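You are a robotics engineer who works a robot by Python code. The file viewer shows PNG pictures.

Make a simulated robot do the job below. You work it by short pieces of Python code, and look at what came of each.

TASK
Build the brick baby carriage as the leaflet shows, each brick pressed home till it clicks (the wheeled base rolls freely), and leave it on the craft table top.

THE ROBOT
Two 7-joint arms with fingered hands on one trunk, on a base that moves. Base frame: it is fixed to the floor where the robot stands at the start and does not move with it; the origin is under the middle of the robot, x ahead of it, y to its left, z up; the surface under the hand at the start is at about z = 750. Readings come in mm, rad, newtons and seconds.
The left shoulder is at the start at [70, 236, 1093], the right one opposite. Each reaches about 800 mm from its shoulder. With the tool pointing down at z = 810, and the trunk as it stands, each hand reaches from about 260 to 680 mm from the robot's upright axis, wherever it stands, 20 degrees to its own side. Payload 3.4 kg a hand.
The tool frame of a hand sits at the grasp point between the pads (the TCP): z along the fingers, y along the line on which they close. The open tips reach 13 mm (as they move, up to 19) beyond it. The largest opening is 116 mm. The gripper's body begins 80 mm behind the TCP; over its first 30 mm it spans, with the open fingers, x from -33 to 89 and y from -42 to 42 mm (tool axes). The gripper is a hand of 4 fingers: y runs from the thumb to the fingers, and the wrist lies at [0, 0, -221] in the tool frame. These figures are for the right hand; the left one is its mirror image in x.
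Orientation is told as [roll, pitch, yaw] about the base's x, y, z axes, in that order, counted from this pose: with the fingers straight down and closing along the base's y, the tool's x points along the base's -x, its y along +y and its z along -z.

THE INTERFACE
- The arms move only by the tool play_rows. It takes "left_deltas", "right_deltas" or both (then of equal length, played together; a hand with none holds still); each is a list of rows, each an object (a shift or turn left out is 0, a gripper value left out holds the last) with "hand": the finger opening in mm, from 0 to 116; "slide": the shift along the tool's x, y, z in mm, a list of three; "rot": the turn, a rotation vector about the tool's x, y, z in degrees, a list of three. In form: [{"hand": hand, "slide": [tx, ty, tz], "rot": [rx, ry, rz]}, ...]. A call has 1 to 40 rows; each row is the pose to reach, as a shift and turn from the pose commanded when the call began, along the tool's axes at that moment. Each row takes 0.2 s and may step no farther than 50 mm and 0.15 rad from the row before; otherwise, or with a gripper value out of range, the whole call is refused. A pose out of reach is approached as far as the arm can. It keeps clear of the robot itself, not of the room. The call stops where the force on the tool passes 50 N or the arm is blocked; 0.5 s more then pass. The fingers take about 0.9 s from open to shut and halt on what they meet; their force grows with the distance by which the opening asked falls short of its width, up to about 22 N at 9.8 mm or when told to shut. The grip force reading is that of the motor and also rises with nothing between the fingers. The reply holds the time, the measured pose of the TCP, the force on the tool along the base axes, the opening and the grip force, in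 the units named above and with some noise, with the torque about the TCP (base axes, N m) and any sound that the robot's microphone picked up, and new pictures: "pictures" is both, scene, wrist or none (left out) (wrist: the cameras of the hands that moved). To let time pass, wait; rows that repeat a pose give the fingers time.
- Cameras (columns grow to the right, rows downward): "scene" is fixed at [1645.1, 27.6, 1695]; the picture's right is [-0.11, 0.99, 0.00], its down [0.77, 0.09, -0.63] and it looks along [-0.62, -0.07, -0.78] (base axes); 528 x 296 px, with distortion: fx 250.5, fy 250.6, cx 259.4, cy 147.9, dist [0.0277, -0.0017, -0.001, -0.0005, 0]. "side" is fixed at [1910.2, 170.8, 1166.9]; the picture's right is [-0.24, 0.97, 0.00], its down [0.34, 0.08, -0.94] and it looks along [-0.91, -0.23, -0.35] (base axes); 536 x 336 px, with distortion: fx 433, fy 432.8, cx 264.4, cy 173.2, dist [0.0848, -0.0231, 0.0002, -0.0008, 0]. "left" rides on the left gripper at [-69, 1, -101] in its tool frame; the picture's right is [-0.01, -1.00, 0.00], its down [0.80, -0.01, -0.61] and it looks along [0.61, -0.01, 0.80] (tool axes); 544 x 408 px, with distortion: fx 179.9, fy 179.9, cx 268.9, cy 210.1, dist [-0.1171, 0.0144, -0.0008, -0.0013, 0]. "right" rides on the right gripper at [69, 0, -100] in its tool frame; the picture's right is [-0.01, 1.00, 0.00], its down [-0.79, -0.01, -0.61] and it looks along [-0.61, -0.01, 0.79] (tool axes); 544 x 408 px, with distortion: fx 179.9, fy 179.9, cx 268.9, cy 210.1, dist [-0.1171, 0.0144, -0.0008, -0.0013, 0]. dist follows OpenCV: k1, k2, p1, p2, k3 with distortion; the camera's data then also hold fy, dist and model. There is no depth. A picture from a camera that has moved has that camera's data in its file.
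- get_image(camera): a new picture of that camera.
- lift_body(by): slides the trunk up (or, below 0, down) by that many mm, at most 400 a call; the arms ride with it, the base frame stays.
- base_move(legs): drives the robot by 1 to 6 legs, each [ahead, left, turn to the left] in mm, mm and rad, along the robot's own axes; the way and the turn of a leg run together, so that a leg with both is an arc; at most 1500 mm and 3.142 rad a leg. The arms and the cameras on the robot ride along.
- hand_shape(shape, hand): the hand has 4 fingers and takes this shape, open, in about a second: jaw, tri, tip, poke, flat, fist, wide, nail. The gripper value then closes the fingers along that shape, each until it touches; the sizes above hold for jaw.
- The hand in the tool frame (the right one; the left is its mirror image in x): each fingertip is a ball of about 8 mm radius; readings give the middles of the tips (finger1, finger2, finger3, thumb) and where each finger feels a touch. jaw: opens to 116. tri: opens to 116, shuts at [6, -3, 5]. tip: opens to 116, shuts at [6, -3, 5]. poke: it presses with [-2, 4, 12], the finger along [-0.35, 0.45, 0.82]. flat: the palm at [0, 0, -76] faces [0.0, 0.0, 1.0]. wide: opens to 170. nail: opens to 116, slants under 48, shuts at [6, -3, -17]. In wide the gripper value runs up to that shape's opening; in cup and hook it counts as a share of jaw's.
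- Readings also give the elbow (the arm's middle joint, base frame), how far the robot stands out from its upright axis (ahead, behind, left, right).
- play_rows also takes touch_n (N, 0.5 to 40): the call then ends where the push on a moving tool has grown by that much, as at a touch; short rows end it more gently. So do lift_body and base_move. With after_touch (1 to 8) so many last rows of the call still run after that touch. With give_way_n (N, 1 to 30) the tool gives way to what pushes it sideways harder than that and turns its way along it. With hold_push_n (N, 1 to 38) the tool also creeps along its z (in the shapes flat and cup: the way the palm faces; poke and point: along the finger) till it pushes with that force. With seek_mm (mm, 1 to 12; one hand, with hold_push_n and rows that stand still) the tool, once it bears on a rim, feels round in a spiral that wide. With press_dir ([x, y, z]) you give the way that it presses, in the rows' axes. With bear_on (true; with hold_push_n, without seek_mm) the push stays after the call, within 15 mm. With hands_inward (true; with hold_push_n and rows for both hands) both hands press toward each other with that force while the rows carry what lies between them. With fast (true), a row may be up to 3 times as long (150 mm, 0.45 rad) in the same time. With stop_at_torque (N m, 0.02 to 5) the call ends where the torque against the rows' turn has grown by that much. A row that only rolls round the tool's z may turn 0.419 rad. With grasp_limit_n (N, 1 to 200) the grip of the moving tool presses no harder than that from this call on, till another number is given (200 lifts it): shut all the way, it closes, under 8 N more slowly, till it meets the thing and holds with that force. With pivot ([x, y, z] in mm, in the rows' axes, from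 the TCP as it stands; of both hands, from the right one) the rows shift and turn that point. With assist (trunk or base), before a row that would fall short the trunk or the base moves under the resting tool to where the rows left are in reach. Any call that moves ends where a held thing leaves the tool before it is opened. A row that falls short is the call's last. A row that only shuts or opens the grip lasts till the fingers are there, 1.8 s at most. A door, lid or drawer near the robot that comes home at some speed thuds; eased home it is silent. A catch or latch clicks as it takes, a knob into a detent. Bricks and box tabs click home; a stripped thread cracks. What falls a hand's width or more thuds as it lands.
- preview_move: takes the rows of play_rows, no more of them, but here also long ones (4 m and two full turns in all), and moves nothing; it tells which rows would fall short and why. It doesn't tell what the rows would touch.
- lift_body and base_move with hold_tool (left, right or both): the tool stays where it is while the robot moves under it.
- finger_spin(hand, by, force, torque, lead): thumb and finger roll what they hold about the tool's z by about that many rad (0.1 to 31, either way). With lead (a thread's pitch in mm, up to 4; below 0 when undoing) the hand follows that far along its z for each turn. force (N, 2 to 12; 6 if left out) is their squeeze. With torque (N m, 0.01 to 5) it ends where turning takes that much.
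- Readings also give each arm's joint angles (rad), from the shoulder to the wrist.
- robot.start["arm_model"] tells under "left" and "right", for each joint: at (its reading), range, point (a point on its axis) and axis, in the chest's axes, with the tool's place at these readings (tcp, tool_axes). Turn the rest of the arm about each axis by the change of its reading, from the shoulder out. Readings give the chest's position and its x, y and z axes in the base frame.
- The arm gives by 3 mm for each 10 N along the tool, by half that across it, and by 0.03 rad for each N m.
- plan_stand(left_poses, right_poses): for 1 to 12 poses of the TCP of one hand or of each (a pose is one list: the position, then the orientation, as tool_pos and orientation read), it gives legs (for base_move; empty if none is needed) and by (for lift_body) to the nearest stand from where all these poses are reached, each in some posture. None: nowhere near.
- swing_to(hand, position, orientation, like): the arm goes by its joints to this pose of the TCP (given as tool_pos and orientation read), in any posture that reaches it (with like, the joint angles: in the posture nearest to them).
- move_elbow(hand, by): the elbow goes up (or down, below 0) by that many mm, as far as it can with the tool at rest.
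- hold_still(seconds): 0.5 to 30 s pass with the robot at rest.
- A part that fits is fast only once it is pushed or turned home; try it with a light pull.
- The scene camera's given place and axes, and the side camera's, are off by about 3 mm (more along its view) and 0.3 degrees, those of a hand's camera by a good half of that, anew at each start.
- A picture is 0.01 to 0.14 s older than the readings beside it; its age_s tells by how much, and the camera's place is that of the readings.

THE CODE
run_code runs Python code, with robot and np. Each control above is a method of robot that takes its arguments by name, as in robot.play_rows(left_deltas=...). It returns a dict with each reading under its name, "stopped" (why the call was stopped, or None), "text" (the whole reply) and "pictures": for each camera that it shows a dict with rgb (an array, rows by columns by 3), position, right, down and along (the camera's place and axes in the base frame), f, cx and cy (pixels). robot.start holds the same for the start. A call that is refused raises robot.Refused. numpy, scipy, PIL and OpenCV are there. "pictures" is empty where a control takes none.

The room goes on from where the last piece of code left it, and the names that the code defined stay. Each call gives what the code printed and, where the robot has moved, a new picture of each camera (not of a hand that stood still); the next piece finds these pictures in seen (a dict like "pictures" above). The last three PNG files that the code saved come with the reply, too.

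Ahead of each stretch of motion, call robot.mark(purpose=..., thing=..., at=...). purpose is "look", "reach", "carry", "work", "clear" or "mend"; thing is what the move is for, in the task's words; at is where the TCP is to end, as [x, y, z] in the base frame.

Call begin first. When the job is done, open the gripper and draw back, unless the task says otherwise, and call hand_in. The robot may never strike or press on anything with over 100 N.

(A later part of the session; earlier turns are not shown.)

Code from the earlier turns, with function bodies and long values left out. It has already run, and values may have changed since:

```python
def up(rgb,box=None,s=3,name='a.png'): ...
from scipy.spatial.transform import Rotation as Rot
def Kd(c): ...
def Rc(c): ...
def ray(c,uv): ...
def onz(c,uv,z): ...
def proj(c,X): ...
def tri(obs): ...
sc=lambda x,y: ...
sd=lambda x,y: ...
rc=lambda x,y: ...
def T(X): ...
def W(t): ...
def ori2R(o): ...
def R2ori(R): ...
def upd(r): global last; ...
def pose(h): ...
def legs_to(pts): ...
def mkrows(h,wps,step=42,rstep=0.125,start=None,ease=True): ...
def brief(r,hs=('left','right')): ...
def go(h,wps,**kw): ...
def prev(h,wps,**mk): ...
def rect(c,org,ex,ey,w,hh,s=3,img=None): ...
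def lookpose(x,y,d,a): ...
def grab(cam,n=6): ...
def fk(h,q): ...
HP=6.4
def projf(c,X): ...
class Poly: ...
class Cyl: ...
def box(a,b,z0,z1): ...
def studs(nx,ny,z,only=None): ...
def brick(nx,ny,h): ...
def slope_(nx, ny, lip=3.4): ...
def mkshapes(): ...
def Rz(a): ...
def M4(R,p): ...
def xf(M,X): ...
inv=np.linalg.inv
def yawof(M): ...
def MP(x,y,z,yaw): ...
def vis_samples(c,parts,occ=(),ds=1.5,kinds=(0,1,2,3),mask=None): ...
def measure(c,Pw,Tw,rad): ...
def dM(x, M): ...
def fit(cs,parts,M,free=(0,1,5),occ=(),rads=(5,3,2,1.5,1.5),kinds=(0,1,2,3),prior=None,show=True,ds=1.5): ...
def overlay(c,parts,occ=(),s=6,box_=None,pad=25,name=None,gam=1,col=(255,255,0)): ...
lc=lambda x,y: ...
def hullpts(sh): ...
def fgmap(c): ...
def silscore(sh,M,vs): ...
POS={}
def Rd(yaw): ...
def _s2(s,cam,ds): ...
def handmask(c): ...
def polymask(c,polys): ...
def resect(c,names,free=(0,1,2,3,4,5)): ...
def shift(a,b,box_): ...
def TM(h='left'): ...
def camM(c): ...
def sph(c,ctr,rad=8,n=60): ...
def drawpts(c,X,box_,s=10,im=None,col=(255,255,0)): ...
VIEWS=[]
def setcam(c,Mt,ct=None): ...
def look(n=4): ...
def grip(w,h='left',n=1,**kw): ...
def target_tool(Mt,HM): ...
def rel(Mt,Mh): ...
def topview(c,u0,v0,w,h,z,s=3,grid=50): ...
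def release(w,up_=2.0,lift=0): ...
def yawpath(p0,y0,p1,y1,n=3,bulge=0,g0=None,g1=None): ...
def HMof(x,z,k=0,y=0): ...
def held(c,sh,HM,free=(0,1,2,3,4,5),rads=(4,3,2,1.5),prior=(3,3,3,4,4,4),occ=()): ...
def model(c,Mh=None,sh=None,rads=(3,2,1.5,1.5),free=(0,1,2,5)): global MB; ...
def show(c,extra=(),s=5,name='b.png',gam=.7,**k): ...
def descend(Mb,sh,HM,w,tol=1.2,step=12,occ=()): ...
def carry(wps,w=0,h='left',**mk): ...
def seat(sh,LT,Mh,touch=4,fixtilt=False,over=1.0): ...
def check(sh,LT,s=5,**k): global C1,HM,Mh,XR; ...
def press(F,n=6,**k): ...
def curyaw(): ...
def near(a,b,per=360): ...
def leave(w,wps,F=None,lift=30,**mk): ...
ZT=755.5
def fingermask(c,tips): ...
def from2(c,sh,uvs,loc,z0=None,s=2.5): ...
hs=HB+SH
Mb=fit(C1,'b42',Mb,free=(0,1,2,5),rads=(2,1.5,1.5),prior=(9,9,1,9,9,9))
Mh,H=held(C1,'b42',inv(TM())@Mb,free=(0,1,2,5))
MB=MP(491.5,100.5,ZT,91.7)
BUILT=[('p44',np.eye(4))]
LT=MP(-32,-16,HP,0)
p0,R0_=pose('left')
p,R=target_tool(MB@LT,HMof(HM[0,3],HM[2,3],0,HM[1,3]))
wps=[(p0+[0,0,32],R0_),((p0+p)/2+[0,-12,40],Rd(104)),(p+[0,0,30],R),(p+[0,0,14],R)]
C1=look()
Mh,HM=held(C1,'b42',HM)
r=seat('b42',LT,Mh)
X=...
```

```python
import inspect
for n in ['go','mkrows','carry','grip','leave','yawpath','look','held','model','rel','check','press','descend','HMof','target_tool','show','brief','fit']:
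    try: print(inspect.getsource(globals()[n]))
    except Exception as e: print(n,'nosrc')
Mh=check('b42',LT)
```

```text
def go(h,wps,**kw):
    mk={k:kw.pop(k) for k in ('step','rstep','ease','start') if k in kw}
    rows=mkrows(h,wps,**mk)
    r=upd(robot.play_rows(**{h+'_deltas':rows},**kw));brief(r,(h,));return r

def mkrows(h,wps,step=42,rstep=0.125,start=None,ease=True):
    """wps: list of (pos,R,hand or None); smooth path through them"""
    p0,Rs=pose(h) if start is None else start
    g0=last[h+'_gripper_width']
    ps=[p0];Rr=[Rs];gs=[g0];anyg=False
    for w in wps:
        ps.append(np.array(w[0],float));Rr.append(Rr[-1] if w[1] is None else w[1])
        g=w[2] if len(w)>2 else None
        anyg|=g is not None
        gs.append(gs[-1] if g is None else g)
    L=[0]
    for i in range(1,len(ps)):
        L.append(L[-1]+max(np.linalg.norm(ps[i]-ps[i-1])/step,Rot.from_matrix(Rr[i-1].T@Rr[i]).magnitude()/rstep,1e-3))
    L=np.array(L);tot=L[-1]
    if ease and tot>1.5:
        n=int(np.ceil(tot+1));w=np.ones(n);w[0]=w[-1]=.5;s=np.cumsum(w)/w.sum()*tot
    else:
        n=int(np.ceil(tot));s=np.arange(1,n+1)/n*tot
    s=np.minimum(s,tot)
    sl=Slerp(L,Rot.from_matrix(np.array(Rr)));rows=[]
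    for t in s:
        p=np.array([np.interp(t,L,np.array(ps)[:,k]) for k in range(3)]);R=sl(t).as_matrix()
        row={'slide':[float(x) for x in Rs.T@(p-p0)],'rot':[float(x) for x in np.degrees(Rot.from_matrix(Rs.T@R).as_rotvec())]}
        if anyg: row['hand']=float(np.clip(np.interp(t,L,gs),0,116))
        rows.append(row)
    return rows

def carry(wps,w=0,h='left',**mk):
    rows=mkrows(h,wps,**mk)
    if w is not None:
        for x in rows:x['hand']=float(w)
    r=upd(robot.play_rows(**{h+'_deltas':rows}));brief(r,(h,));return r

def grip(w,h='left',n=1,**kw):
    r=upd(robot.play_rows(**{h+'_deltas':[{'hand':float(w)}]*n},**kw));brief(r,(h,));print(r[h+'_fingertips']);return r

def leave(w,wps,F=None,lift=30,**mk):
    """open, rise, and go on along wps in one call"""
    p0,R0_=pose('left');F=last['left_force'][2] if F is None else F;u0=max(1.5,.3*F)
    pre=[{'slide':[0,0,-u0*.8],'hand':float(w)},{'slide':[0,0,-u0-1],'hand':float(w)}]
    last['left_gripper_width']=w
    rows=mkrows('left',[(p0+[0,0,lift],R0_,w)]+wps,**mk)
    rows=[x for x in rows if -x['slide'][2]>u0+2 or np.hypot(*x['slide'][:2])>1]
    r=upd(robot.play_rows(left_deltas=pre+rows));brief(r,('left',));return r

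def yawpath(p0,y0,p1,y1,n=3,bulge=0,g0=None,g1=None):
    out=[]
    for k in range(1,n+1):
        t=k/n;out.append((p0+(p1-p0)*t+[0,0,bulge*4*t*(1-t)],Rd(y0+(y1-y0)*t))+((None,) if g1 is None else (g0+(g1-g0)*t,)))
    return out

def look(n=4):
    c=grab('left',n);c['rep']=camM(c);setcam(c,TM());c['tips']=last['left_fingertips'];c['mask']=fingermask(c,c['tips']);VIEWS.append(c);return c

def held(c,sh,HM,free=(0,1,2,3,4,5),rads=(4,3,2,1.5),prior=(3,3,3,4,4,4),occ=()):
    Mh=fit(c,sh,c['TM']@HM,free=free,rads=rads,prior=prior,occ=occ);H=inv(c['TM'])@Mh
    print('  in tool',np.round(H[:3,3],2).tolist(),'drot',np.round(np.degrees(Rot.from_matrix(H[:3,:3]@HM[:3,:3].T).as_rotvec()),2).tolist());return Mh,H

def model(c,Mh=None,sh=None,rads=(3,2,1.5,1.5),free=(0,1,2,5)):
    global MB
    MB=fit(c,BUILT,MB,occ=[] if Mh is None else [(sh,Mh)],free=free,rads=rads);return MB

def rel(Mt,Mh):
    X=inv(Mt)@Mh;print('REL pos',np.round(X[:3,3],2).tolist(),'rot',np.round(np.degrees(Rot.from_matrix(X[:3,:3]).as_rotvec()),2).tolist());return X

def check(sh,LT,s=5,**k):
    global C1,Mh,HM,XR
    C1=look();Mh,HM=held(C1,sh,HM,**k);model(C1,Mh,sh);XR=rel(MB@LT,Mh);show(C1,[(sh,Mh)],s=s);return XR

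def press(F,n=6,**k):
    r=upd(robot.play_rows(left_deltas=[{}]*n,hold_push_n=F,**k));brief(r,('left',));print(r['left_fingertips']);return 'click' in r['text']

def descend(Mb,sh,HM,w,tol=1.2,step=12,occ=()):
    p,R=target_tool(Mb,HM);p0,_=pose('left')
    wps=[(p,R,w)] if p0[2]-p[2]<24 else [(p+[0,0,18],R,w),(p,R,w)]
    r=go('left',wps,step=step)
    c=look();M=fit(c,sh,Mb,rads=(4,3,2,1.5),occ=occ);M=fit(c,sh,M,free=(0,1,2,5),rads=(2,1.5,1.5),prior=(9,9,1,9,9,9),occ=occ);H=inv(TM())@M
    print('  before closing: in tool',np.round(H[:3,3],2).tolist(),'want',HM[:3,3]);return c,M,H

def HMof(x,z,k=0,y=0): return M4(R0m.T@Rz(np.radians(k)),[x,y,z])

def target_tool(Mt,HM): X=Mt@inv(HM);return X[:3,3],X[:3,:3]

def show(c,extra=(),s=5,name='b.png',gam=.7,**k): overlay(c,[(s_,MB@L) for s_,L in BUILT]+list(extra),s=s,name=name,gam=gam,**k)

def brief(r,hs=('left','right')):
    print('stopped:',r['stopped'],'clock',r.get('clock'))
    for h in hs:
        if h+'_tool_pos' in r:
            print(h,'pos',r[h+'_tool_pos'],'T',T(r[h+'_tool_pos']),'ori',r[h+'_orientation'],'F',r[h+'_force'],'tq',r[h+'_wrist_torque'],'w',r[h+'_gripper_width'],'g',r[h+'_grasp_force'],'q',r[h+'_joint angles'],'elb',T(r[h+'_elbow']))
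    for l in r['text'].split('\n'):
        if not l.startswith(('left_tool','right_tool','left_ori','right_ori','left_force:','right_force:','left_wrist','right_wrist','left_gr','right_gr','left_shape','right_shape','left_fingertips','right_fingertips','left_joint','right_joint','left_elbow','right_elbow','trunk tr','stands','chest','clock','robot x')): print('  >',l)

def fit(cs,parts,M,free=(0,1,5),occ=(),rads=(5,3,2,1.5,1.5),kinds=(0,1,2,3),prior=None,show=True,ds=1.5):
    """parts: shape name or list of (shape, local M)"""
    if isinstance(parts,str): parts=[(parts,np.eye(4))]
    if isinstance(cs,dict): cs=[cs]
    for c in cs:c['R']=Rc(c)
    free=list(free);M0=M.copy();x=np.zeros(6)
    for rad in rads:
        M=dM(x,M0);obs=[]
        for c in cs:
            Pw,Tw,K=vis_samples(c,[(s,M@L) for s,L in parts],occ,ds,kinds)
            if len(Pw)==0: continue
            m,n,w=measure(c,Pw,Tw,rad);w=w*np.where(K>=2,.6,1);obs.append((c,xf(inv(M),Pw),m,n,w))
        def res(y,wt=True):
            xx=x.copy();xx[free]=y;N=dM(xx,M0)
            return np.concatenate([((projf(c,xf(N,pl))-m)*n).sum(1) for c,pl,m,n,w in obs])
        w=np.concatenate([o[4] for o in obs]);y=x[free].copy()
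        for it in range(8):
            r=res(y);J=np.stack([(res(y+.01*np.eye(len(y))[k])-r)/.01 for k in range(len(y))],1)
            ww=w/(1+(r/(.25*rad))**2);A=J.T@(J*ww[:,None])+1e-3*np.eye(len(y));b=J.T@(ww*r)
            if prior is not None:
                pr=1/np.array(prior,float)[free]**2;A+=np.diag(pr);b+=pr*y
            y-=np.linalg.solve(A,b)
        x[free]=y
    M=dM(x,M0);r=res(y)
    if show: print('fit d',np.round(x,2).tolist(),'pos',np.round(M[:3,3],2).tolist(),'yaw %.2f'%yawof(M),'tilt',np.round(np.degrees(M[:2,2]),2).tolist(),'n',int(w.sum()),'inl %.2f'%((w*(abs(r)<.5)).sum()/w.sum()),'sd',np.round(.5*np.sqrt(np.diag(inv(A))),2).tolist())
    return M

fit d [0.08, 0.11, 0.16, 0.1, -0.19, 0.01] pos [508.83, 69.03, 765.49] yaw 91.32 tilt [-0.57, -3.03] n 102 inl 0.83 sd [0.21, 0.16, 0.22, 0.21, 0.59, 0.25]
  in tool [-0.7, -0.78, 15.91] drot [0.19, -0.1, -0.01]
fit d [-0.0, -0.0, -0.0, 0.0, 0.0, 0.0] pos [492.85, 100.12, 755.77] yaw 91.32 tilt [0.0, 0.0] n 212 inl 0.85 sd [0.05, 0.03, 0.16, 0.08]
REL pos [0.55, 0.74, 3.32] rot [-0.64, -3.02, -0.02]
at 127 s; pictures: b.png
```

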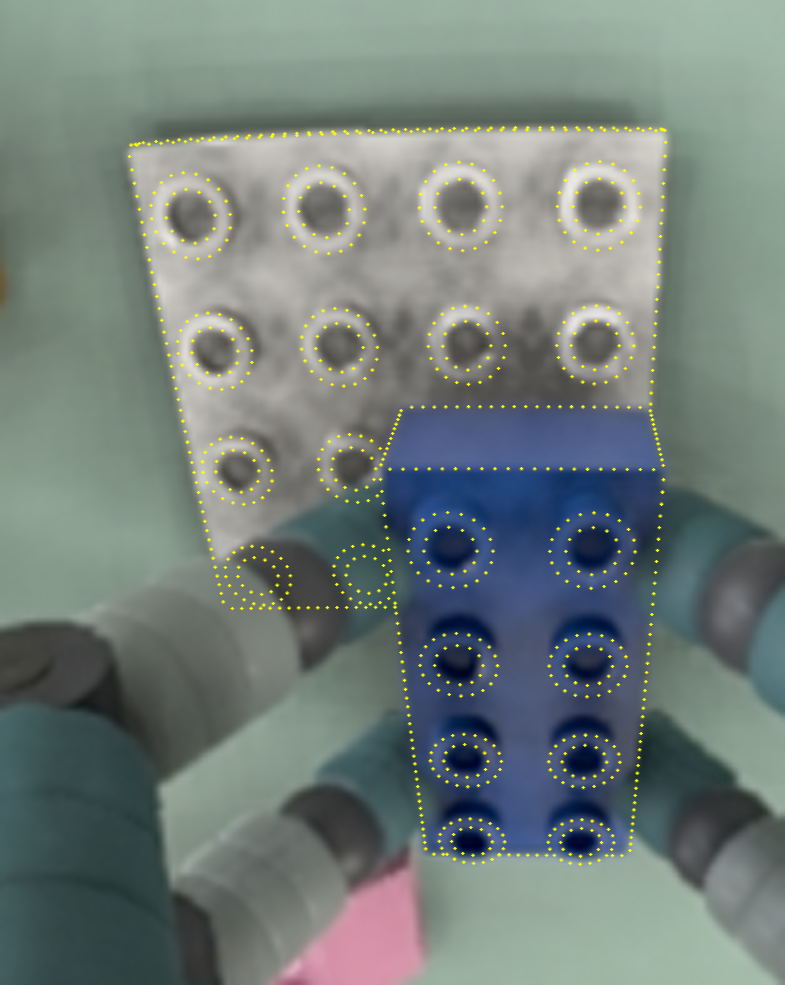

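```python
robot.mark(purpose='mend',thing='blue 2x4 brick on white plate',at=[508,68,785])
Mt=MB@LT
T0=TM()
# desired: brick level with slight nose-down, 6.5 above seat
Mdes=Mt@M4(Rot.from_euler('y',1.0,degrees=True).as_matrix(),[0,0,6.5])
X=Mdes@inv(Mh)@T0
print(X[:3,3],T0[:3,3])
p0,R0_=pose('left')
# the commanded pose lies about 6 mm under the measured one: rise first
rows=mkrows('left',[(p0+[0,0,5],R0_),(X[:3,3]+[0,0,2],X[:3,:3])],step=4,rstep=.04,ease=False)
print(rows)
r=upd(robot.play_rows(left_deltas=rows));brief(r,('left',));print(r['left_fingertips'])
XR=check('b42',LT)
```

```text
}, {'slide': [-433.63053901043287, 51.256436457684465, -557.1936151566281], 'rot': [-3.368754595117818, 2.24793859890922, -69.89497695947111]}, {'slide': [-436.0837426063272, 51.546354400941944, -560.3178618521315], 'rot': [-3.387814607121671, 2.260657167587754, -70.29043440887605]}, {'slide': [-438.5369462022214, 51.83627234419943, -563.4421085476346], 'rot': [-3.406874619125525, 2.27337573626629, -70.68589185828107]}, {'slide': [-440.9901497981156, 52.126190287456915, -566.566355243138], 'rot': [-3.4259346311293766, 2.286094304944824, -71.08134930768601]}, {'slide': [-443.4433533940099, 52.4161082307144, -569.6906019386411], 'rot': [-3.4449946431332297, 2.298812873623357, -71.47680675709097]}, {'slide': [-445.8965569899041, 52.706026173971885, -572.8148486341445], 'rot': [-3.464054655137084, 2.311531442301893, -71.87226420649597]}, {'slide': [-448.3497605857985, 52.99594411722937, -575.939095329648], 'rot': [-3.4831146671409376, 2.3242500109804274, -72.26772165590093]}, {'slide': [-450.80296418169263, 53.285862060486856, -579.063342025151], 'rot': [-3.5021746791447903, 2.336968579658962, -72.6631791053059]}, {'slide': [-453.2561677775868, 53.575780003744285, -582.1875887206544], 'rot':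 [-3.521234691148644, 2.3496871483374973, -73.0586365547109]}, {'slide': [-455.7093713734812, 53.86569794700177, -585.3118354161575], 'rot': [-3.540294703152497, 2.3624057170160313, -73.45409400411584]}, {'slide': [-458.16257496937544, 54.155615890259256, -588.4360821116609], 'rot': [-3.559354715156351, 2.3751242856945654, -73.84955145352083]}, {'slide': [-460.6157785652697, 54.44553383351674, -591.5603288071644], 'rot': [-3.578414727160204, 2.3878428543731003, -74.24500890292578]}, {'slide': [-463.06898216116394, 54.73545177677423, -594.6845755026674], 'rot': [-3.5974747391640585, 2.4005614230516352, -74.64046635233078]}, {'slide': [-465.5221857570582, 55.02536972003171, -597.8088221981709], 'rot': [-3.6165347511679107, 2.413279991730169, -75.03592380173572]}, {'slide': [-467.9753893529524, 55.31528766328919, -600.9330688936739], 'rot': [-3.6355947631717624, 2.4259985604087033, -75.43138125114066]}, {'slide': [-470.4285929488467, 55.60520560654667, -604.0573155891773], 'rot': [-3.6546547751756164, 2.4387171290872383, -75.82683870054565]}, {'slide': [-472.8817965447409, 55.89512354980416, -607.1815622846806], 'rot': [-3.6737147871794695, 2.4514356977657723, -76.22229614995065]}, {'slide': [-475.3350001406352, 56.18504149306165, -610.3058089801838], 'rot': [-3.6927747991833235, 2.464154266444307, -76.61775359935564]}, {'slide': [-477.7882037365294, 56.47495943631913, -613.4300556756873], 'rot': [-3.7118348111871766, 2.476872835122842, -77.01321104876055]}, {'slide': [-480.2414073324236, 56.76487737957656, -616.5543023711903], 'rot': [-3.7308948231910306, 2.489591403801377, -77.40866849816555]}, {'slide': [-482.6946109283179, 57.054795322834046, -619.6785490666938], 'rot': [-3.749954835194882, 2.5023099724799103, -77.80412594757051]}, {'slide': [-485.1478145242121, 57.34471326609153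, -622.802795762197], 'rot': [-3.7690148471987377, 2.5150285411584465, -78.1995833969755]}, {'slide': [-487.60101812010646, 57.63463120934901, -625.9270424577003], 'rot': [-3.788074859202589, 2.5277471098369793, -78.59504084638044]}, {'slide': [-490.0542217160007, 57.924549152606495, -629.0512891532037], 'rot': [-3.807134871206443, 2.540465678515515, -78.99049829578543]}, {'slide': [-492.50742531189496, 58.21446709586399, -632.1755358487069], 'rot': [-3.826194883210296, 2.55318424719405, -79.38595574519042]}, {'slide': [-494.9606289077892, 58.50438503912147, -635.2997825442102], 'rot': [-3.84525489521415, 2.565902815872585, -79.78141319459537]}, {'slide': [-497.41383250368347, 58.79430298237896, -638.4240292397136], 'rot': [-3.8643149072180023, 2.578621384551119, -80.17687064400037]}, {'slide': [-499.86703609957766, 59.08422092563644, -641.5482759352167], 'rot': [-3.883374919221856, 2.591339953229653, -80.57232809340532]}, {'slide': [-502.3202396954719, 59.374138868893915, -644.6725226307201], 'rot': [-3.902434931225711, 2.6040585219081875, -80.96778554281029]}, {'slide': [-504.7734432913663, 59.6640568121514, -647.7967693262234], 'rot': [-3.9214949432295643, 2.616777090586723, -81.36324299221526]}, {'slide': [-507.2266468872604, 59.953974755408886, -650.9210160217266], 'rot': [-3.9405549552334174, 2.6294956592652565, -81.75870044162026]}, {'slide': [-509.67985048315467, 60.24389269866638, -654.04526271723], 'rot': [-3.959614967237269, 2.642214227943792, -82.15415789102524]}, {'slide': [-512.1330540790489, 60.533810641923864, -657.1695094127331], 'rot': [-3.9786749792411245, 2.6549327966223255, -82.54961534043018]}, {'slide': [-514.5862576749432, 60.82372858518134, -660.2937561082365], 'rot': [-3.9977349912449776, 2.6676513653008618, -82.94507278983515]}, {'slide': [-517.0394612708375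, 61.113646528438835, -663.41800280374], 'rot': [-4.016795003248828, 2.6803699339793945, -83.34053023924012]}, {'slide': [-519.4926648667317, 61.40356447169632, -666.542249499243], 'rot': [-4.035855015252684, 2.6930885026579308, -83.73598768864511]}, {'slide': [-521.945868462626, 61.69348241495374, -669.6664961947465], 'rot': [-4.054915027256535, 2.705807071336464, -84.13144513805005]}, {'slide': [-524.3990720585201, 61.983400358211235, -672.7907428902495], 'rot': [-4.0739750392603895, 2.718525640014999, -84.52690258745504]}, {'slide': [-526.8522756544145, 62.27331830146871, -675.9149895857529], 'rot': [-4.093035051264242, 2.7312442086935325, -84.92236003685998]}, {'slide': [-529.3054792503086, 62.5632362447262, -679.0392362812562], 'rot': [-4.1120950632680975, 2.7439627773720687, -85.317817486265]}, {'slide': [-531.7586828462029, 62.85315418798368, -682.1634829767594], 'rot': [-4.13115507527195, 2.756681346050603, -85.71327493566996]}, {'slide': [-534.2118864420972, 63.14307213124117, -685.2877296722629], 'rot': [-4.150215087275804, 2.769399914729137, -86.1087323850749]}, {'slide': [-536.6650900379914, 63.43299007449866, -688.4119763677659], 'rot': [-4.169275099279656, 2.7821184834076713, -86.50418983447989]}, {'slide': [-539.1182936338856, 63.72290801775613, -691.5362230632694], 'rot': [-4.188335111283509, 2.7948370520862067, -86.89964728388483]}, {'slide': [-541.5714972297798, 64.01282596101362, -694.6604697587726], 'rot': [-4.20739512328736, 2.807555620764739, -87.29510473328979]}, {'slide': [-544.0247008256742, 64.30274390427104, -697.7847164542758], 'rot': [-4.226455135291216, 2.8202741894432757, -87.6905621826948]}, {'slide': [-546.4779044215685, 64.59266184752853, -700.9089631497793], 'rot': [-4.2455151472950705, 2.832992758121811, -88.08601963209976]}, {'slide':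 [-548.9311080174626, 64.88257979078601, -704.0332098452823], 'rot': [-4.264575159298923, 2.845711326800345, -88.4814770815047]}, {'slide': [-551.384311613357, 65.1724977340435, -707.1574565407858], 'rot': [-4.283635171302776, 2.8584298954788787, -88.87693453090972]}, {'slide': [-553.8375152092511, 65.462415677301, -710.281703236289], 'rot': [-4.302695183306627, 2.871148464157413, -89.27239198031471]}, {'slide': [-556.2907188051454, 65.75233362055847, -713.4059499317923], 'rot': [-4.321755195310483, 2.883867032835948, -89.66784942971965]}, {'slide': [-558.7439224010396, 66.04225156381597, -716.5301966272957], 'rot': [-4.340815207314335, 2.896585601514483, -90.06330687912462]}, {'slide': [-561.197125996934, 66.33216950707343, -719.6544433227989], 'rot': [-4.359875219318188, 2.9093041701930185, -90.4587643285296]}, {'slide': [-563.6503295928281, 66.62208745033094, -722.7786900183022], 'rot': [-4.378935231322041, 2.922022738871552, -90.85422177793457]}, {'slide': [-566.1035331887225, 66.9120053935884, -725.9029367138054], 'rot': [-4.397995243325894, 2.9347413075500874, -91.24967922733954]}]
Traceback (most recent call last):
  File "code72", line 12, in <module>
    r=upd(robot.play_rows(left_deltas=rows));brief(r,('left',));print(r['left_fingertips'])
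          ~~~~~~~~~~~~~~~^^^^^^^^^^^^^^^^^^
Refused: the rows must be a list of 1 to 40 entries
at 127 s; pictures: none, as the robot has not moved
```

```python
XR=check('b42',LT)
Mt=MB@LT
T0=TM()
Mdes=Mt@M4(Rot.from_euler('y',1.0,degrees=True).as_matrix(),[0,0,6.5])
X=Mdes@inv(Mh)@T0
print(X[:3,3],T0[:3,3])
assert np.linalg.norm(X[:3,3]-T0[:3,3])<10
p0,R0_=pose('left')
rows=mkrows('left',[(p0+[0,0,4],R0_),(X[:3,3]+[0,0,1],X[:3,:3])],step=4,rstep=.04,ease=False)
print(np.round([x['slide']+x['rot'] for x in rows],2))
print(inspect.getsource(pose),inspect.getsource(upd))
```

```text
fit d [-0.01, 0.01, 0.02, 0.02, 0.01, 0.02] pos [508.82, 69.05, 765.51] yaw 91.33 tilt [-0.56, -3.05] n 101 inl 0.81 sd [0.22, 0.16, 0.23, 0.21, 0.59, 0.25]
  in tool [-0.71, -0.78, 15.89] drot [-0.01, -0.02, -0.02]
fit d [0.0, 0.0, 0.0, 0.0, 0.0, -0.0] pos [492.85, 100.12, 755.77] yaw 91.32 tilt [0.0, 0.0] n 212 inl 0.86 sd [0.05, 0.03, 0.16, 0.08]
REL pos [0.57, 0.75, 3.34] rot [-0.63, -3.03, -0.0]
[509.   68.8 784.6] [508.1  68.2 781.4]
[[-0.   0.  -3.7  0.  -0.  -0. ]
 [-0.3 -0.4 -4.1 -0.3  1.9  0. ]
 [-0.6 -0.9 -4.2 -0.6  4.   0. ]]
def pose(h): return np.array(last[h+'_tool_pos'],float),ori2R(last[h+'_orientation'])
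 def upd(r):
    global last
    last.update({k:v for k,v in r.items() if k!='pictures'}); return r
at 127 s; pictures: b.png
```

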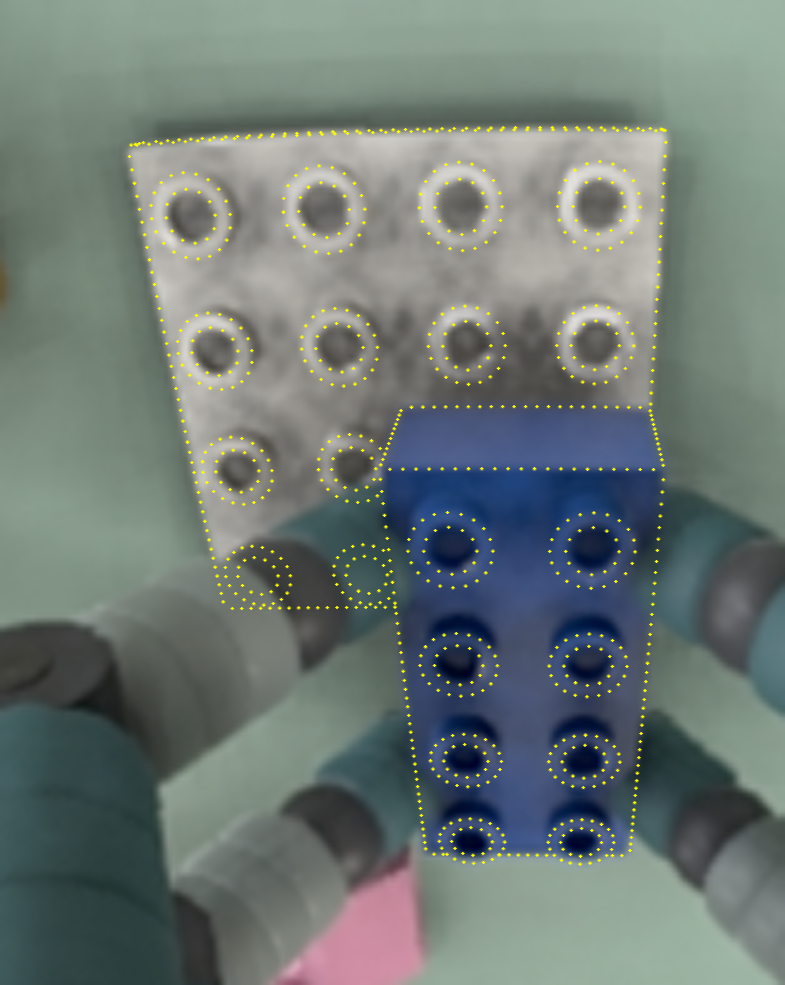

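```python
rows=[{'slide':[0,0,-5.0]},{'slide':[-.3,-.4,-8.0],'rot':[-.3,1.9,0]},{'slide':[-.6,-.9,-9.0],'rot':[-.6,4.0,0]}]
r=upd(robot.play_rows(left_deltas=rows));brief(r,('left',));print(r['left_fingertips'])
XR=check('b42',LT)
```

```text
stopped: None clock 128.3
left pos [507.5, 68.1, 783.7] T [128.5 383.9 783.7] ori [0.009, 0.064, 1.581] F [-0.9, 0.3, 3.7] tq [0.1, 0.02, 0.0] w 23.0 g 21.7 q [0.356, 1.944, -1.161, 1.363, -0.922, 1.014, -0.988] elb [  78.1  145.  1164.3]
  > left_touch: [[-19.3, 16.3, 3.7], [18.9, 15.3, 3.8], [18.9, -16.3, 3.6], [-17.9, -15.5, 2.3]]
  > left joints allow a turn about the tool's z of: [2.094, -4.887]
  > stops so far: 1, the hardest at 69 N
[[-19.3, 16.1, 4.9], [19.2, 16.7, 4.0], [18.3, -17.1, 4.5], [-17.9, -16.9, 3.0]]
fit d [0.12, -0.3, -0.73, -0.28, -0.89, 0.07] pos [508.26, 67.5, 767.05] yaw 91.37 tilt [-1.16, 1.36] n 97 inl 0.81 sd [0.21, 0.19, 0.24, 0.24, 0.58, 0.28]
  in tool [-0.46, -0.9, 16.64] drot [0.89, 0.29, -0.01]
fit d [-0.61, -1.44, 0.95, 0.0, 0.0, 0.24] pos [492.24, 98.68, 756.72] yaw 91.56 tilt [0.0, 0.0] n 213 inl 0.68 sd [0.05, 0.04, 0.15, 0.1]
REL pos [0.39, 0.84, 3.93] rot [-1.12, 1.39, -0.18]
at 128 s; pictures: scene, left, side, b.png
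```

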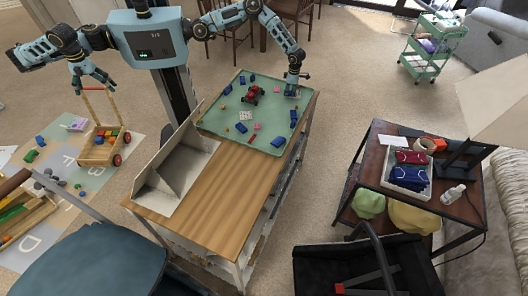

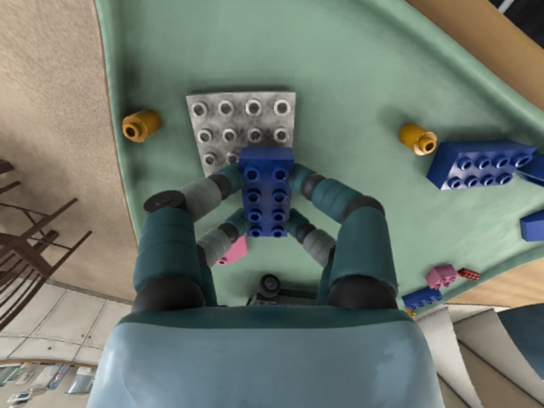

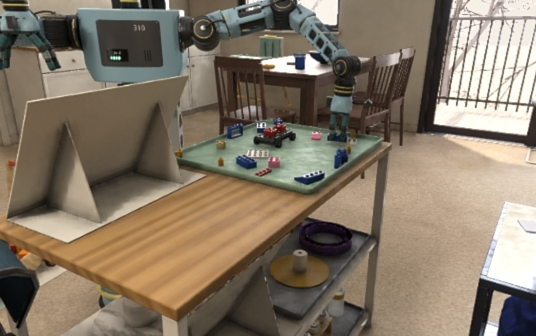

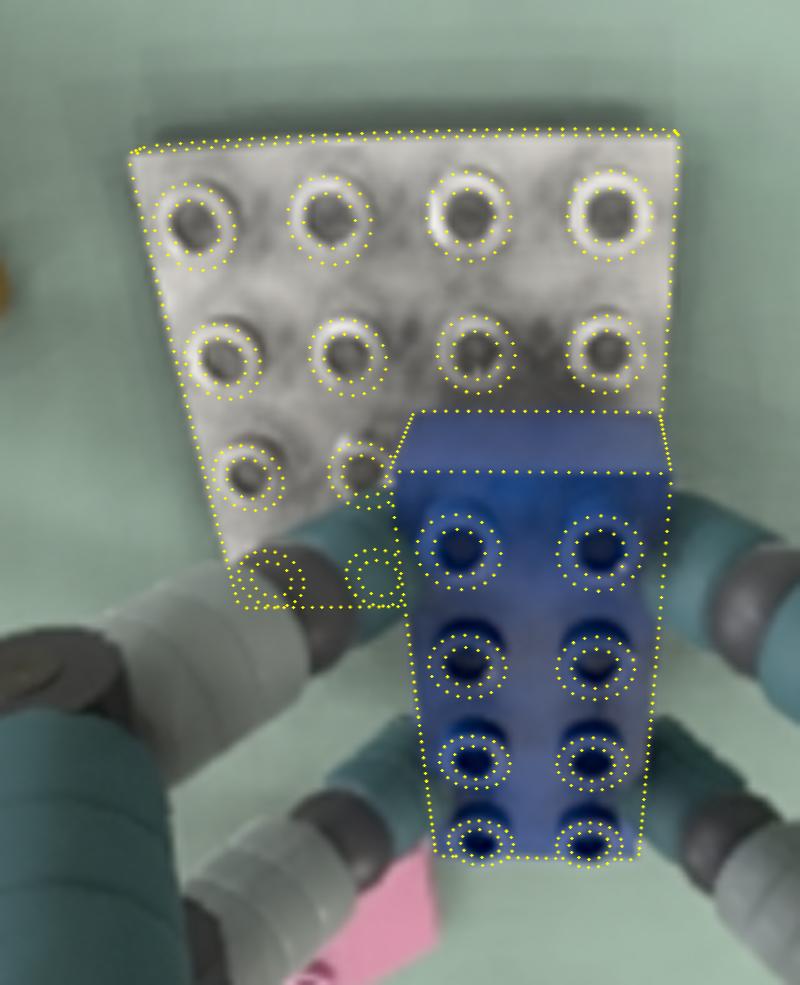

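```python
Mp=fit(C1,'p44',MB,occ=[('b42',Mh)],free=(0,1,2,3,4,5),rads=(2,1.5,1.5,1.2))
Mb2=fit(C1,'b42',Mh,free=(0,1,2,3,4,5),rads=(2,1.5,1.5,1.2))
rel(Mp@LT,Mb2)
overlay(C1,[('p44',Mp),('b42',Mb2)],s=6,name='b.png',gam=.6)
up(C1['rgb'],(180,80,330,250),s=6,name='a.png')
```

```text
fit d [0.13, -0.46, 0.67, -3.0, -0.41, 0.17] pos [492.37, 98.22, 757.39] yaw 91.73 tilt [-0.42, 2.99] n 212 inl 0.74 sd [0.08, 0.06, 0.27, 0.44, 0.48, 0.11]
fit d [0.19, 0.12, 0.14, 0.11, -0.44, 0.17] pos [508.45, 67.62, 767.19] yaw 91.53 tilt [-1.6, 1.25] n 97 inl 0.83 sd [0.22, 0.2, 0.25, 0.24, 0.61, 0.3]
REL pos [0.45, 0.8, 1.67] rot [-1.23, -1.72, -0.23]
Traceback (most recent call last):
  File "code75", line 5, in <module>
    up(C1['rgb'],(180,80,330,250),s=6,name='a.png')
    ~~^^^^^^^^^^^^^^^^^^^^^^^^^^^^^^^^^^^^^^^^^^^^^
  File "code1", line 9, in up
    im=Image.fromarray(rgb)
TypeError: Cannot handle this data type: (1, 1, 3), <f4
at 128 s; pictures: b.png
```

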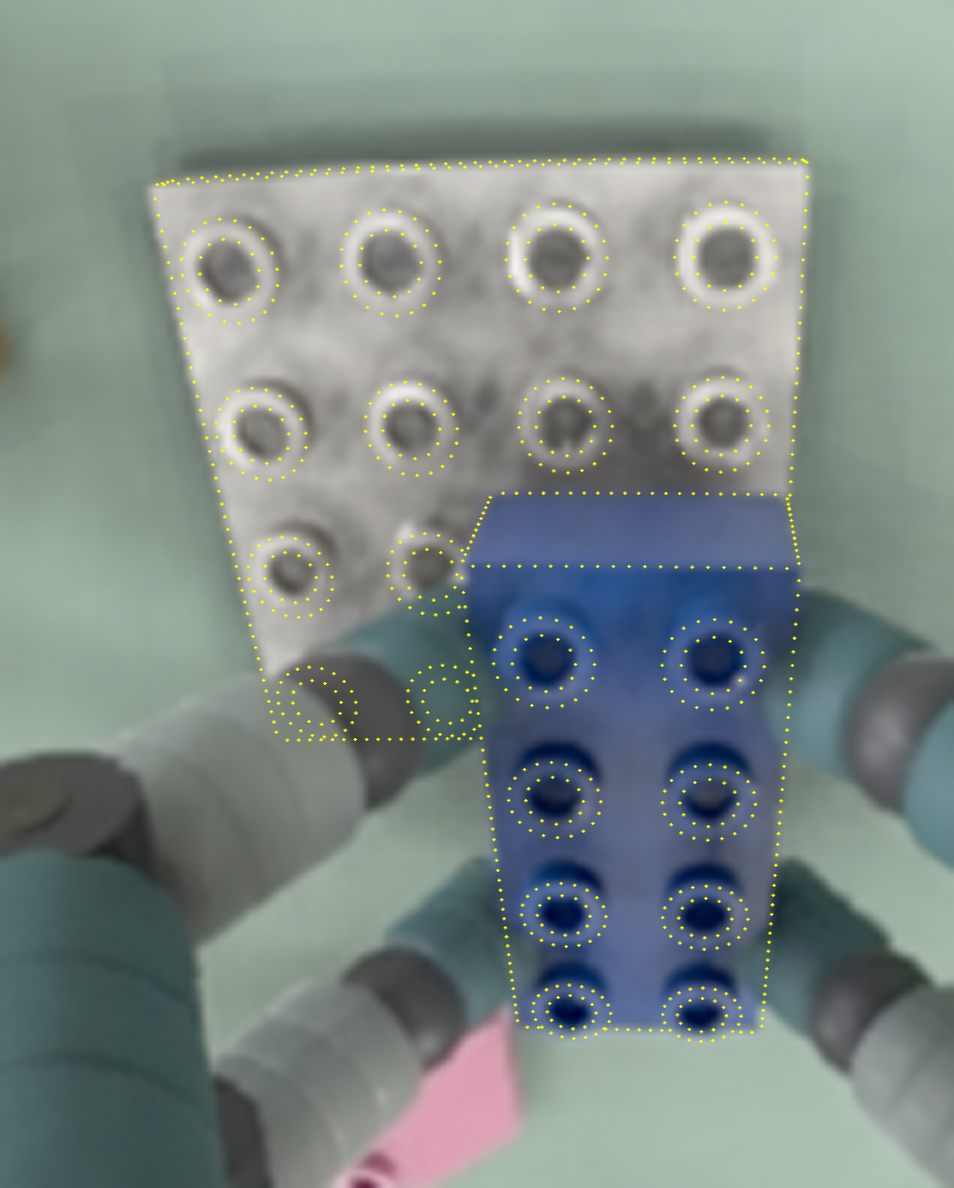

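```python
robot.mark(purpose='work',thing='press blue 2x4 brick onto white plate',at=[507.5,68,779])
ok=press(20,6);print(ok)
def check6(sh,LT,s=5):
    global C1,Mh,HM,XR,Mp
    C1=look();Mh,HM=held(C1,sh,HM)
    Mp=fit(C1,BUILT,MB,occ=[(sh,Mh)],free=(0,1,2,3,4,5),rads=(3,2,1.5,1.5,1.2))
    XR=rel(Mp@LT,Mh);overlay(C1,[(s_,Mp@L) for s_,L in BUILT]+[(sh,Mh)],s=s,name='b.png',gam=.7)
check6('b42',LT)
```

```text
stopped: None clock 129.8
left pos [508.4, 69.0, 782.8] T [129.  385.  782.8] ori [0.01, 0.058, 1.582] F [-1.0, 2.2, 19.3] tq [0.14, 0.09, -0.01] w 23.5 g 22.0 q [0.351, 1.936, -1.159, 1.361, -0.93, 1.004, -0.983] elb [  78.8  144.6 1165.6]
  > left_mean force: [-0.86, 0.86, 14.09]
  > left_touch: [[-19.4, 15.9, 3.1], [18.5, 16.9, 4.2], [18.6, -15.3, 4.3], [-17.9, -15.6, 3.5]]
  > right_mean force: [-0.13, -0.06, -0.24]
  > left joints allow a turn about the tool's z of: [2.094, -4.887]
  > stops so far: 1, the hardest at 69 N
[[-18.6, 17.1, 3.1], [19.2, 16.7, 4.0], [18.3, -17.1, 4.5], [-17.9, -16.9, 3.0]]
False
fit d [-0.13, 0.3, 0.9, 1.13, 0.67, -0.34] pos [509.02, 68.8, 767.05] yaw 91.09 tilt [-0.42, -0.11] n 97 inl 0.84 sd [0.2, 0.19, 0.22, 0.22, 0.54, 0.26]
  in tool [-0.71, -0.77, 15.73] drot [-0.68, -1.14, 0.29]
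fit d [0.75, 0.93, 1.14, -2.99, -0.39, 0.22] pos [492.99, 99.61, 757.86] yaw 91.77 tilt [-0.4, 2.98] n 213 inl 0.75 sd [0.07, 0.05, 0.26, 0.42, 0.46, 0.1]
REL pos [0.27, 0.9, 1.07] rot [-0.1, -3.09, -0.7]
at 130 s; pictures: scene, side, b.png
```

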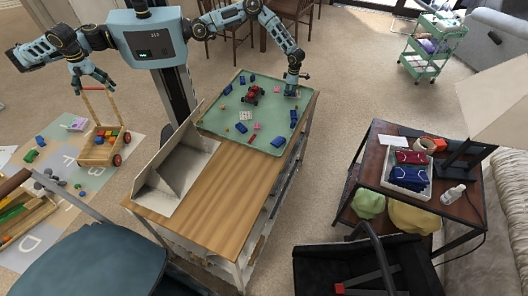

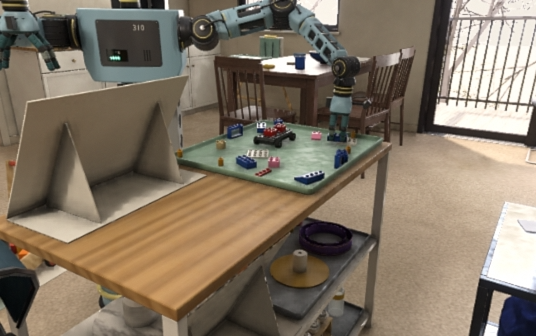

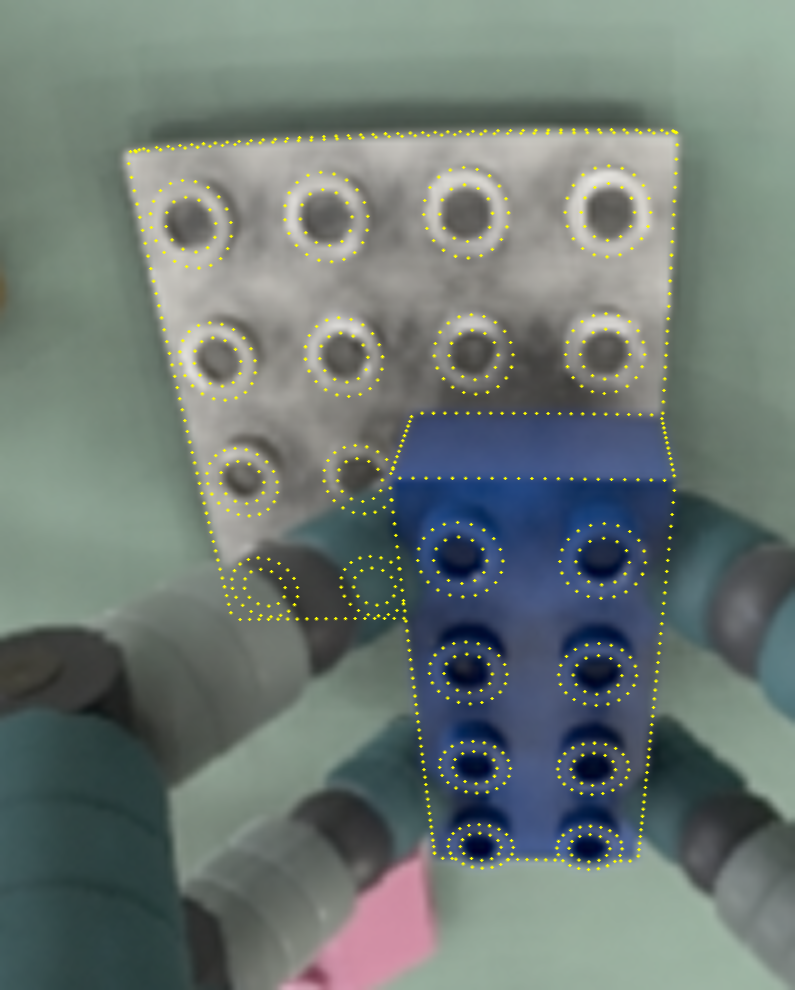

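```python
robot.mark(purpose='mend',thing='blue 2x4 brick on white plate',at=[509,69,787])
for c in VIEWS[-4:]:
    fit(c,'p44',MB,occ=[('b42',c['TM']@HM)],free=(0,1,2,3,4,5),rads=(3,2,1.5,1.5,1.2))
rows=[{'slide':[0,0,-5.5]},{'slide':[0.5,0,-8.5]}]
r=upd(robot.play_rows(left_deltas=rows));brief(r,('left',));print(r['left_fingertips'])
XR=check('b42',LT)
```

```text
fit d [0.6, 1.38, -0.95, -0.49, 0.4, -0.22] pos [492.85, 100.06, 755.77] yaw 91.34 tilt [0.41, 0.49] n 213 inl 0.90 sd [0.07, 0.05, 0.23, 0.37, 0.44, 0.09]
fit d [0.61, 1.38, -0.94, -0.49, 0.39, -0.22] pos [492.85, 100.06, 755.78] yaw 91.34 tilt [0.4, 0.49] n 213 inl 0.90 sd [0.06, 0.05, 0.23, 0.37, 0.43, 0.09]
fit d [0.13, -0.46, 0.67, -3.0, -0.41, 0.17] pos [492.37, 98.22, 757.39] yaw 91.73 tilt [-0.42, 3.0] n 212 inl 0.74 sd [0.08, 0.06, 0.27, 0.44, 0.48, 0.11]
fit d [0.75, 0.93, 1.14, -2.99, -0.39, 0.22] pos [492.99, 99.61, 757.86] yaw 91.77 tilt [-0.4, 2.98] n 213 inl 0.75 sd [0.07, 0.05, 0.26, 0.42, 0.46, 0.1]
stopped: None clock 130.4
left pos [509.0, 68.3, 782.0] T [129.8 384.5 782. ] ori [0.01, 0.062, 1.58] F [-0.8, 0.5, 4.8] tq [0.09, 0.03, -0.01] w 23.4 g 22.1 q [0.353, 1.946, -1.161, 1.372, -0.925, 1.007, -0.983] elb [  80.3  143.8 1167. ]
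  > left_touch: [[-18.8, 15.3, 3.6], [18.4, 16.4, 4.1], [18.9, -15.9, 4.6], [-18.6, -16.3, 2.6]]
  > left joints allow a turn about the tool's z of: [2.094, -4.887]
  > stops so far: 1, the hardest at 69 N
[[-19.1, 17.3, 4.4], [19.2, 16.7, 4.0], [18.3, -17.1, 4.5], [-17.9, -16.9, 3.0]]
fit d [0.22, -0.05, -0.69, -0.01, -0.98, -0.11] pos [509.83, 67.99, 765.56] yaw 90.86 tilt [-1.41, 0.13] n 96 inl 0.79 sd [0.2, 0.2, 0.24, 0.25, 0.55, 0.28]
  in tool [-0.7, -1.0, 16.42] drot [0.97, 0.01, 0.17]
fit d [1.3, 0.56, -0.97, 0.0, 0.0, -0.15] pos [493.54, 99.25, 755.75] yaw 91.41 tilt [0.0, 0.0] n 214 inl 0.66 sd [0.05, 0.04, 0.15, 0.1]
REL pos [0.35, 0.48, 3.41] rot [-1.4, 0.16, -0.55]
at 130 s; pictures: scene, side, b.png
```

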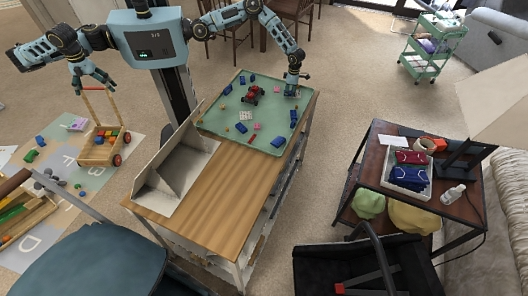

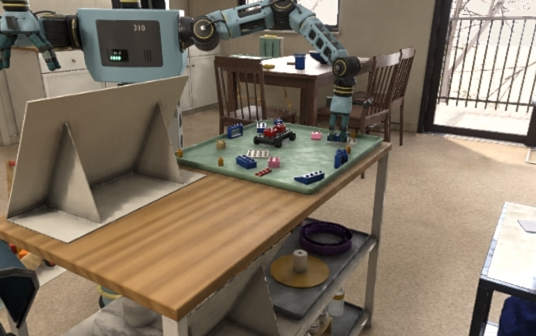

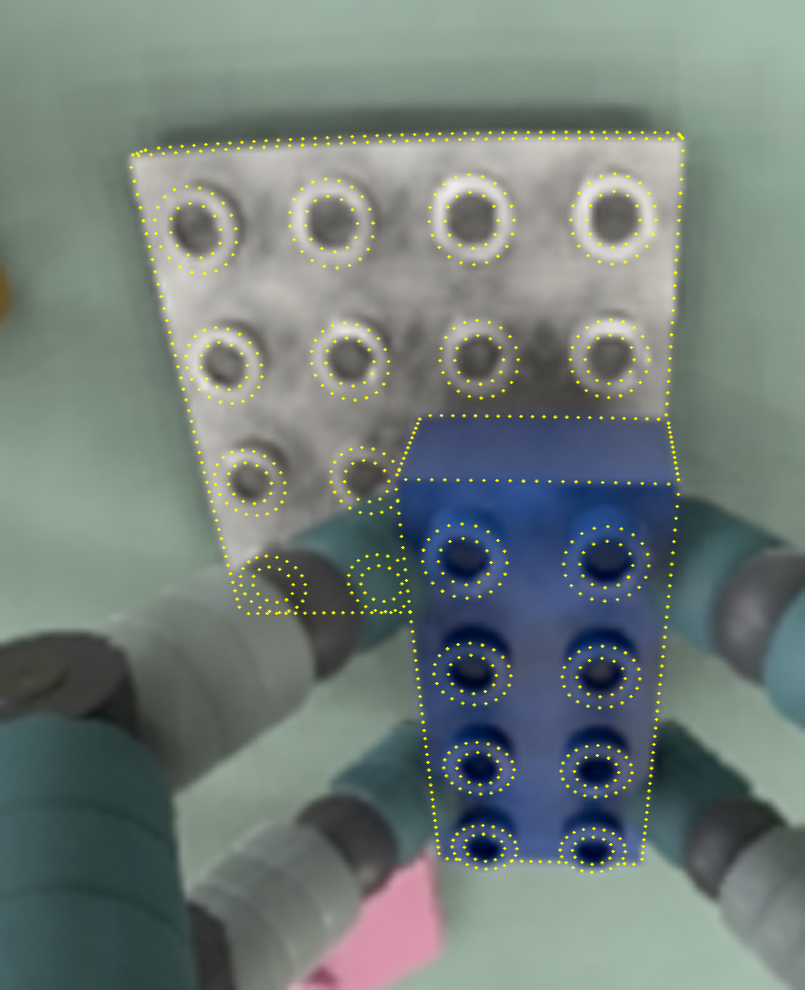

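```python
from PIL import Image
a=VIEWS[-4]['rgb'];b=VIEWS[-1]['rgb']
print([np.round(c['TM'][:3,3],1).tolist() for c in VIEWS[-6:]],a.dtype,a.max())
im=np.concatenate([a,b],1);im=np.clip(im if im.max()>2 else im*255,0,255).astype(np.uint8)
Image.fromarray(im).resize((im.shape[1]*3//2,im.shape[0]*3//2),Image.LANCZOS).save('a.png')
cs=grab('side',8);x=np.clip(cs['rgb'],0,255).astype(np.uint8)
Image.fromarray(x[95:165,300:385]).resize((85*10,70*10),Image.BICUBIC).save('c.png')
```

```text
[[508.1, 68.2, 781.4], [508.1, 68.2, 781.4], [508.1, 68.2, 781.4], [507.5, 68.1, 783.7], [508.4, 69.0, 782.8], [509.0, 68.3, 782.0]] float32 244.25
at 130 s; pictures: a.png, c.png
```

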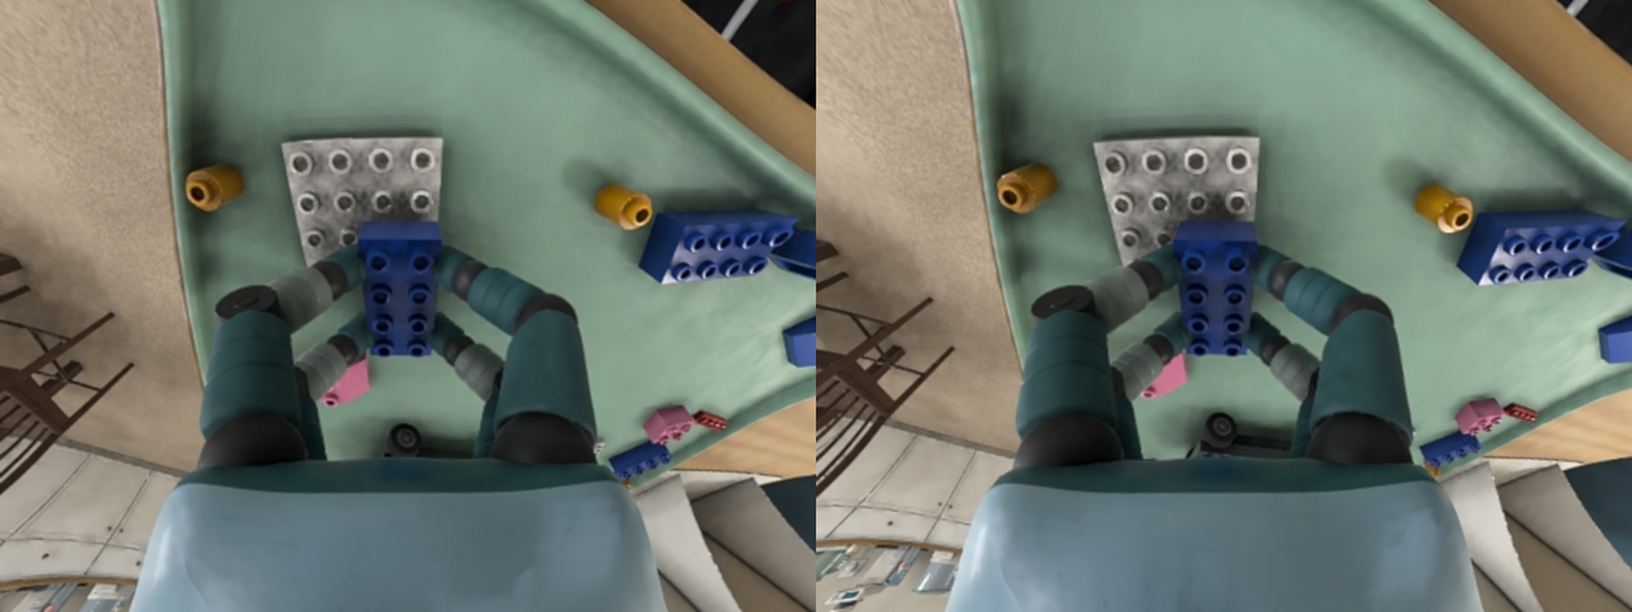

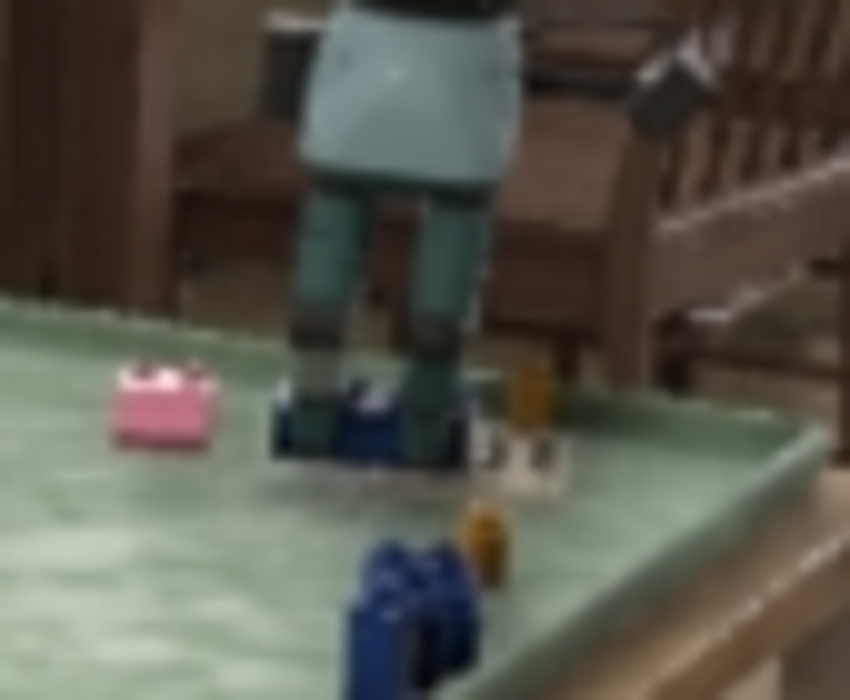

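```python
rows=[{'slide':[0.2,0,-3.5]},{'slide':[0.4,0,-6.5]}]
r=upd(robot.play_rows(left_deltas=rows));brief(r,('left',));print(r['left_fingertips'])
check6('b42',LT)
XR=check('b42',LT)
```

```text
stopped: None clock 131.1
left pos [508.3, 67.2, 786.5] T [129.5 383.2 786.5] ori [0.007, 0.068, 1.58] F [0.0, -0.8, -0.2] tq [-0.02, -0.02, -0.02] w 23.1 g 22.3 q [0.358, 1.958, -1.161, 1.377, -0.916, 1.018, -0.988] elb [  77.6  140.8 1171.3]
  > left_touch: [[-18.3, 16.0, 3.2], [18.9, 15.6, 4.1], [19.3, -16.2, 3.4], [-17.8, -15.9, 3.1]]
  > left joints allow a turn about the tool's z of: [2.094, -4.887]
  > stops so far: 1, the hardest at 69 N
[[-19.1, 17.3, 4.4], [19.2, 16.7, 4.0], [18.3, -17.1, 4.5], [-17.9, -16.9, 3.0]]
fit d [0.06, -0.08, -0.02, -0.64, 0.05, 0.41] pos [509.24, 66.71, 770.05] yaw 91.29 tilt [-1.54, 1.1] n 107 inl 0.79 sd [0.21, 0.17, 0.22, 0.21, 0.57, 0.27]
  in tool [-0.62, -1.05, 16.44] drot [-0.03, 0.64, -0.41]
fit d [0.09, -0.55, 0.28, -2.01, -0.08, 0.44] pos [493.64, 98.7, 756.03] yaw 91.85 tilt [-0.08, 2.01] n 217 inl 0.76 sd [0.07, 0.05, 0.26, 0.39, 0.47, 0.11]
REL pos [-0.95, 1.43, 6.46] rot [-1.48, -0.88, -0.58]
fit d [0.03, 0.02, 0.03, 0.01, -0.06, 0.05] pos [509.28, 66.73, 770.08] yaw 91.34 tilt [-1.6, 1.09] n 107 inl 0.78 sd [0.21, 0.17, 0.22, 0.21, 0.57, 0.27]
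  in tool [-0.64, -1.09, 16.41] drot [0.07, -0.0, -0.04]
fit d [-0.02, -0.37, -0.24, 0.0, 0.0, 0.13] pos [493.52, 98.87, 755.51] yaw 91.54 tilt [0.0, 0.0] n 217 inl 0.66 sd [0.05, 0.05, 0.16, 0.1]
REL pos [-0.56, 1.11, 8.17] rot [-1.57, 1.13, -0.19]
at 131 s; pictures: scene, left, side, b.png
```

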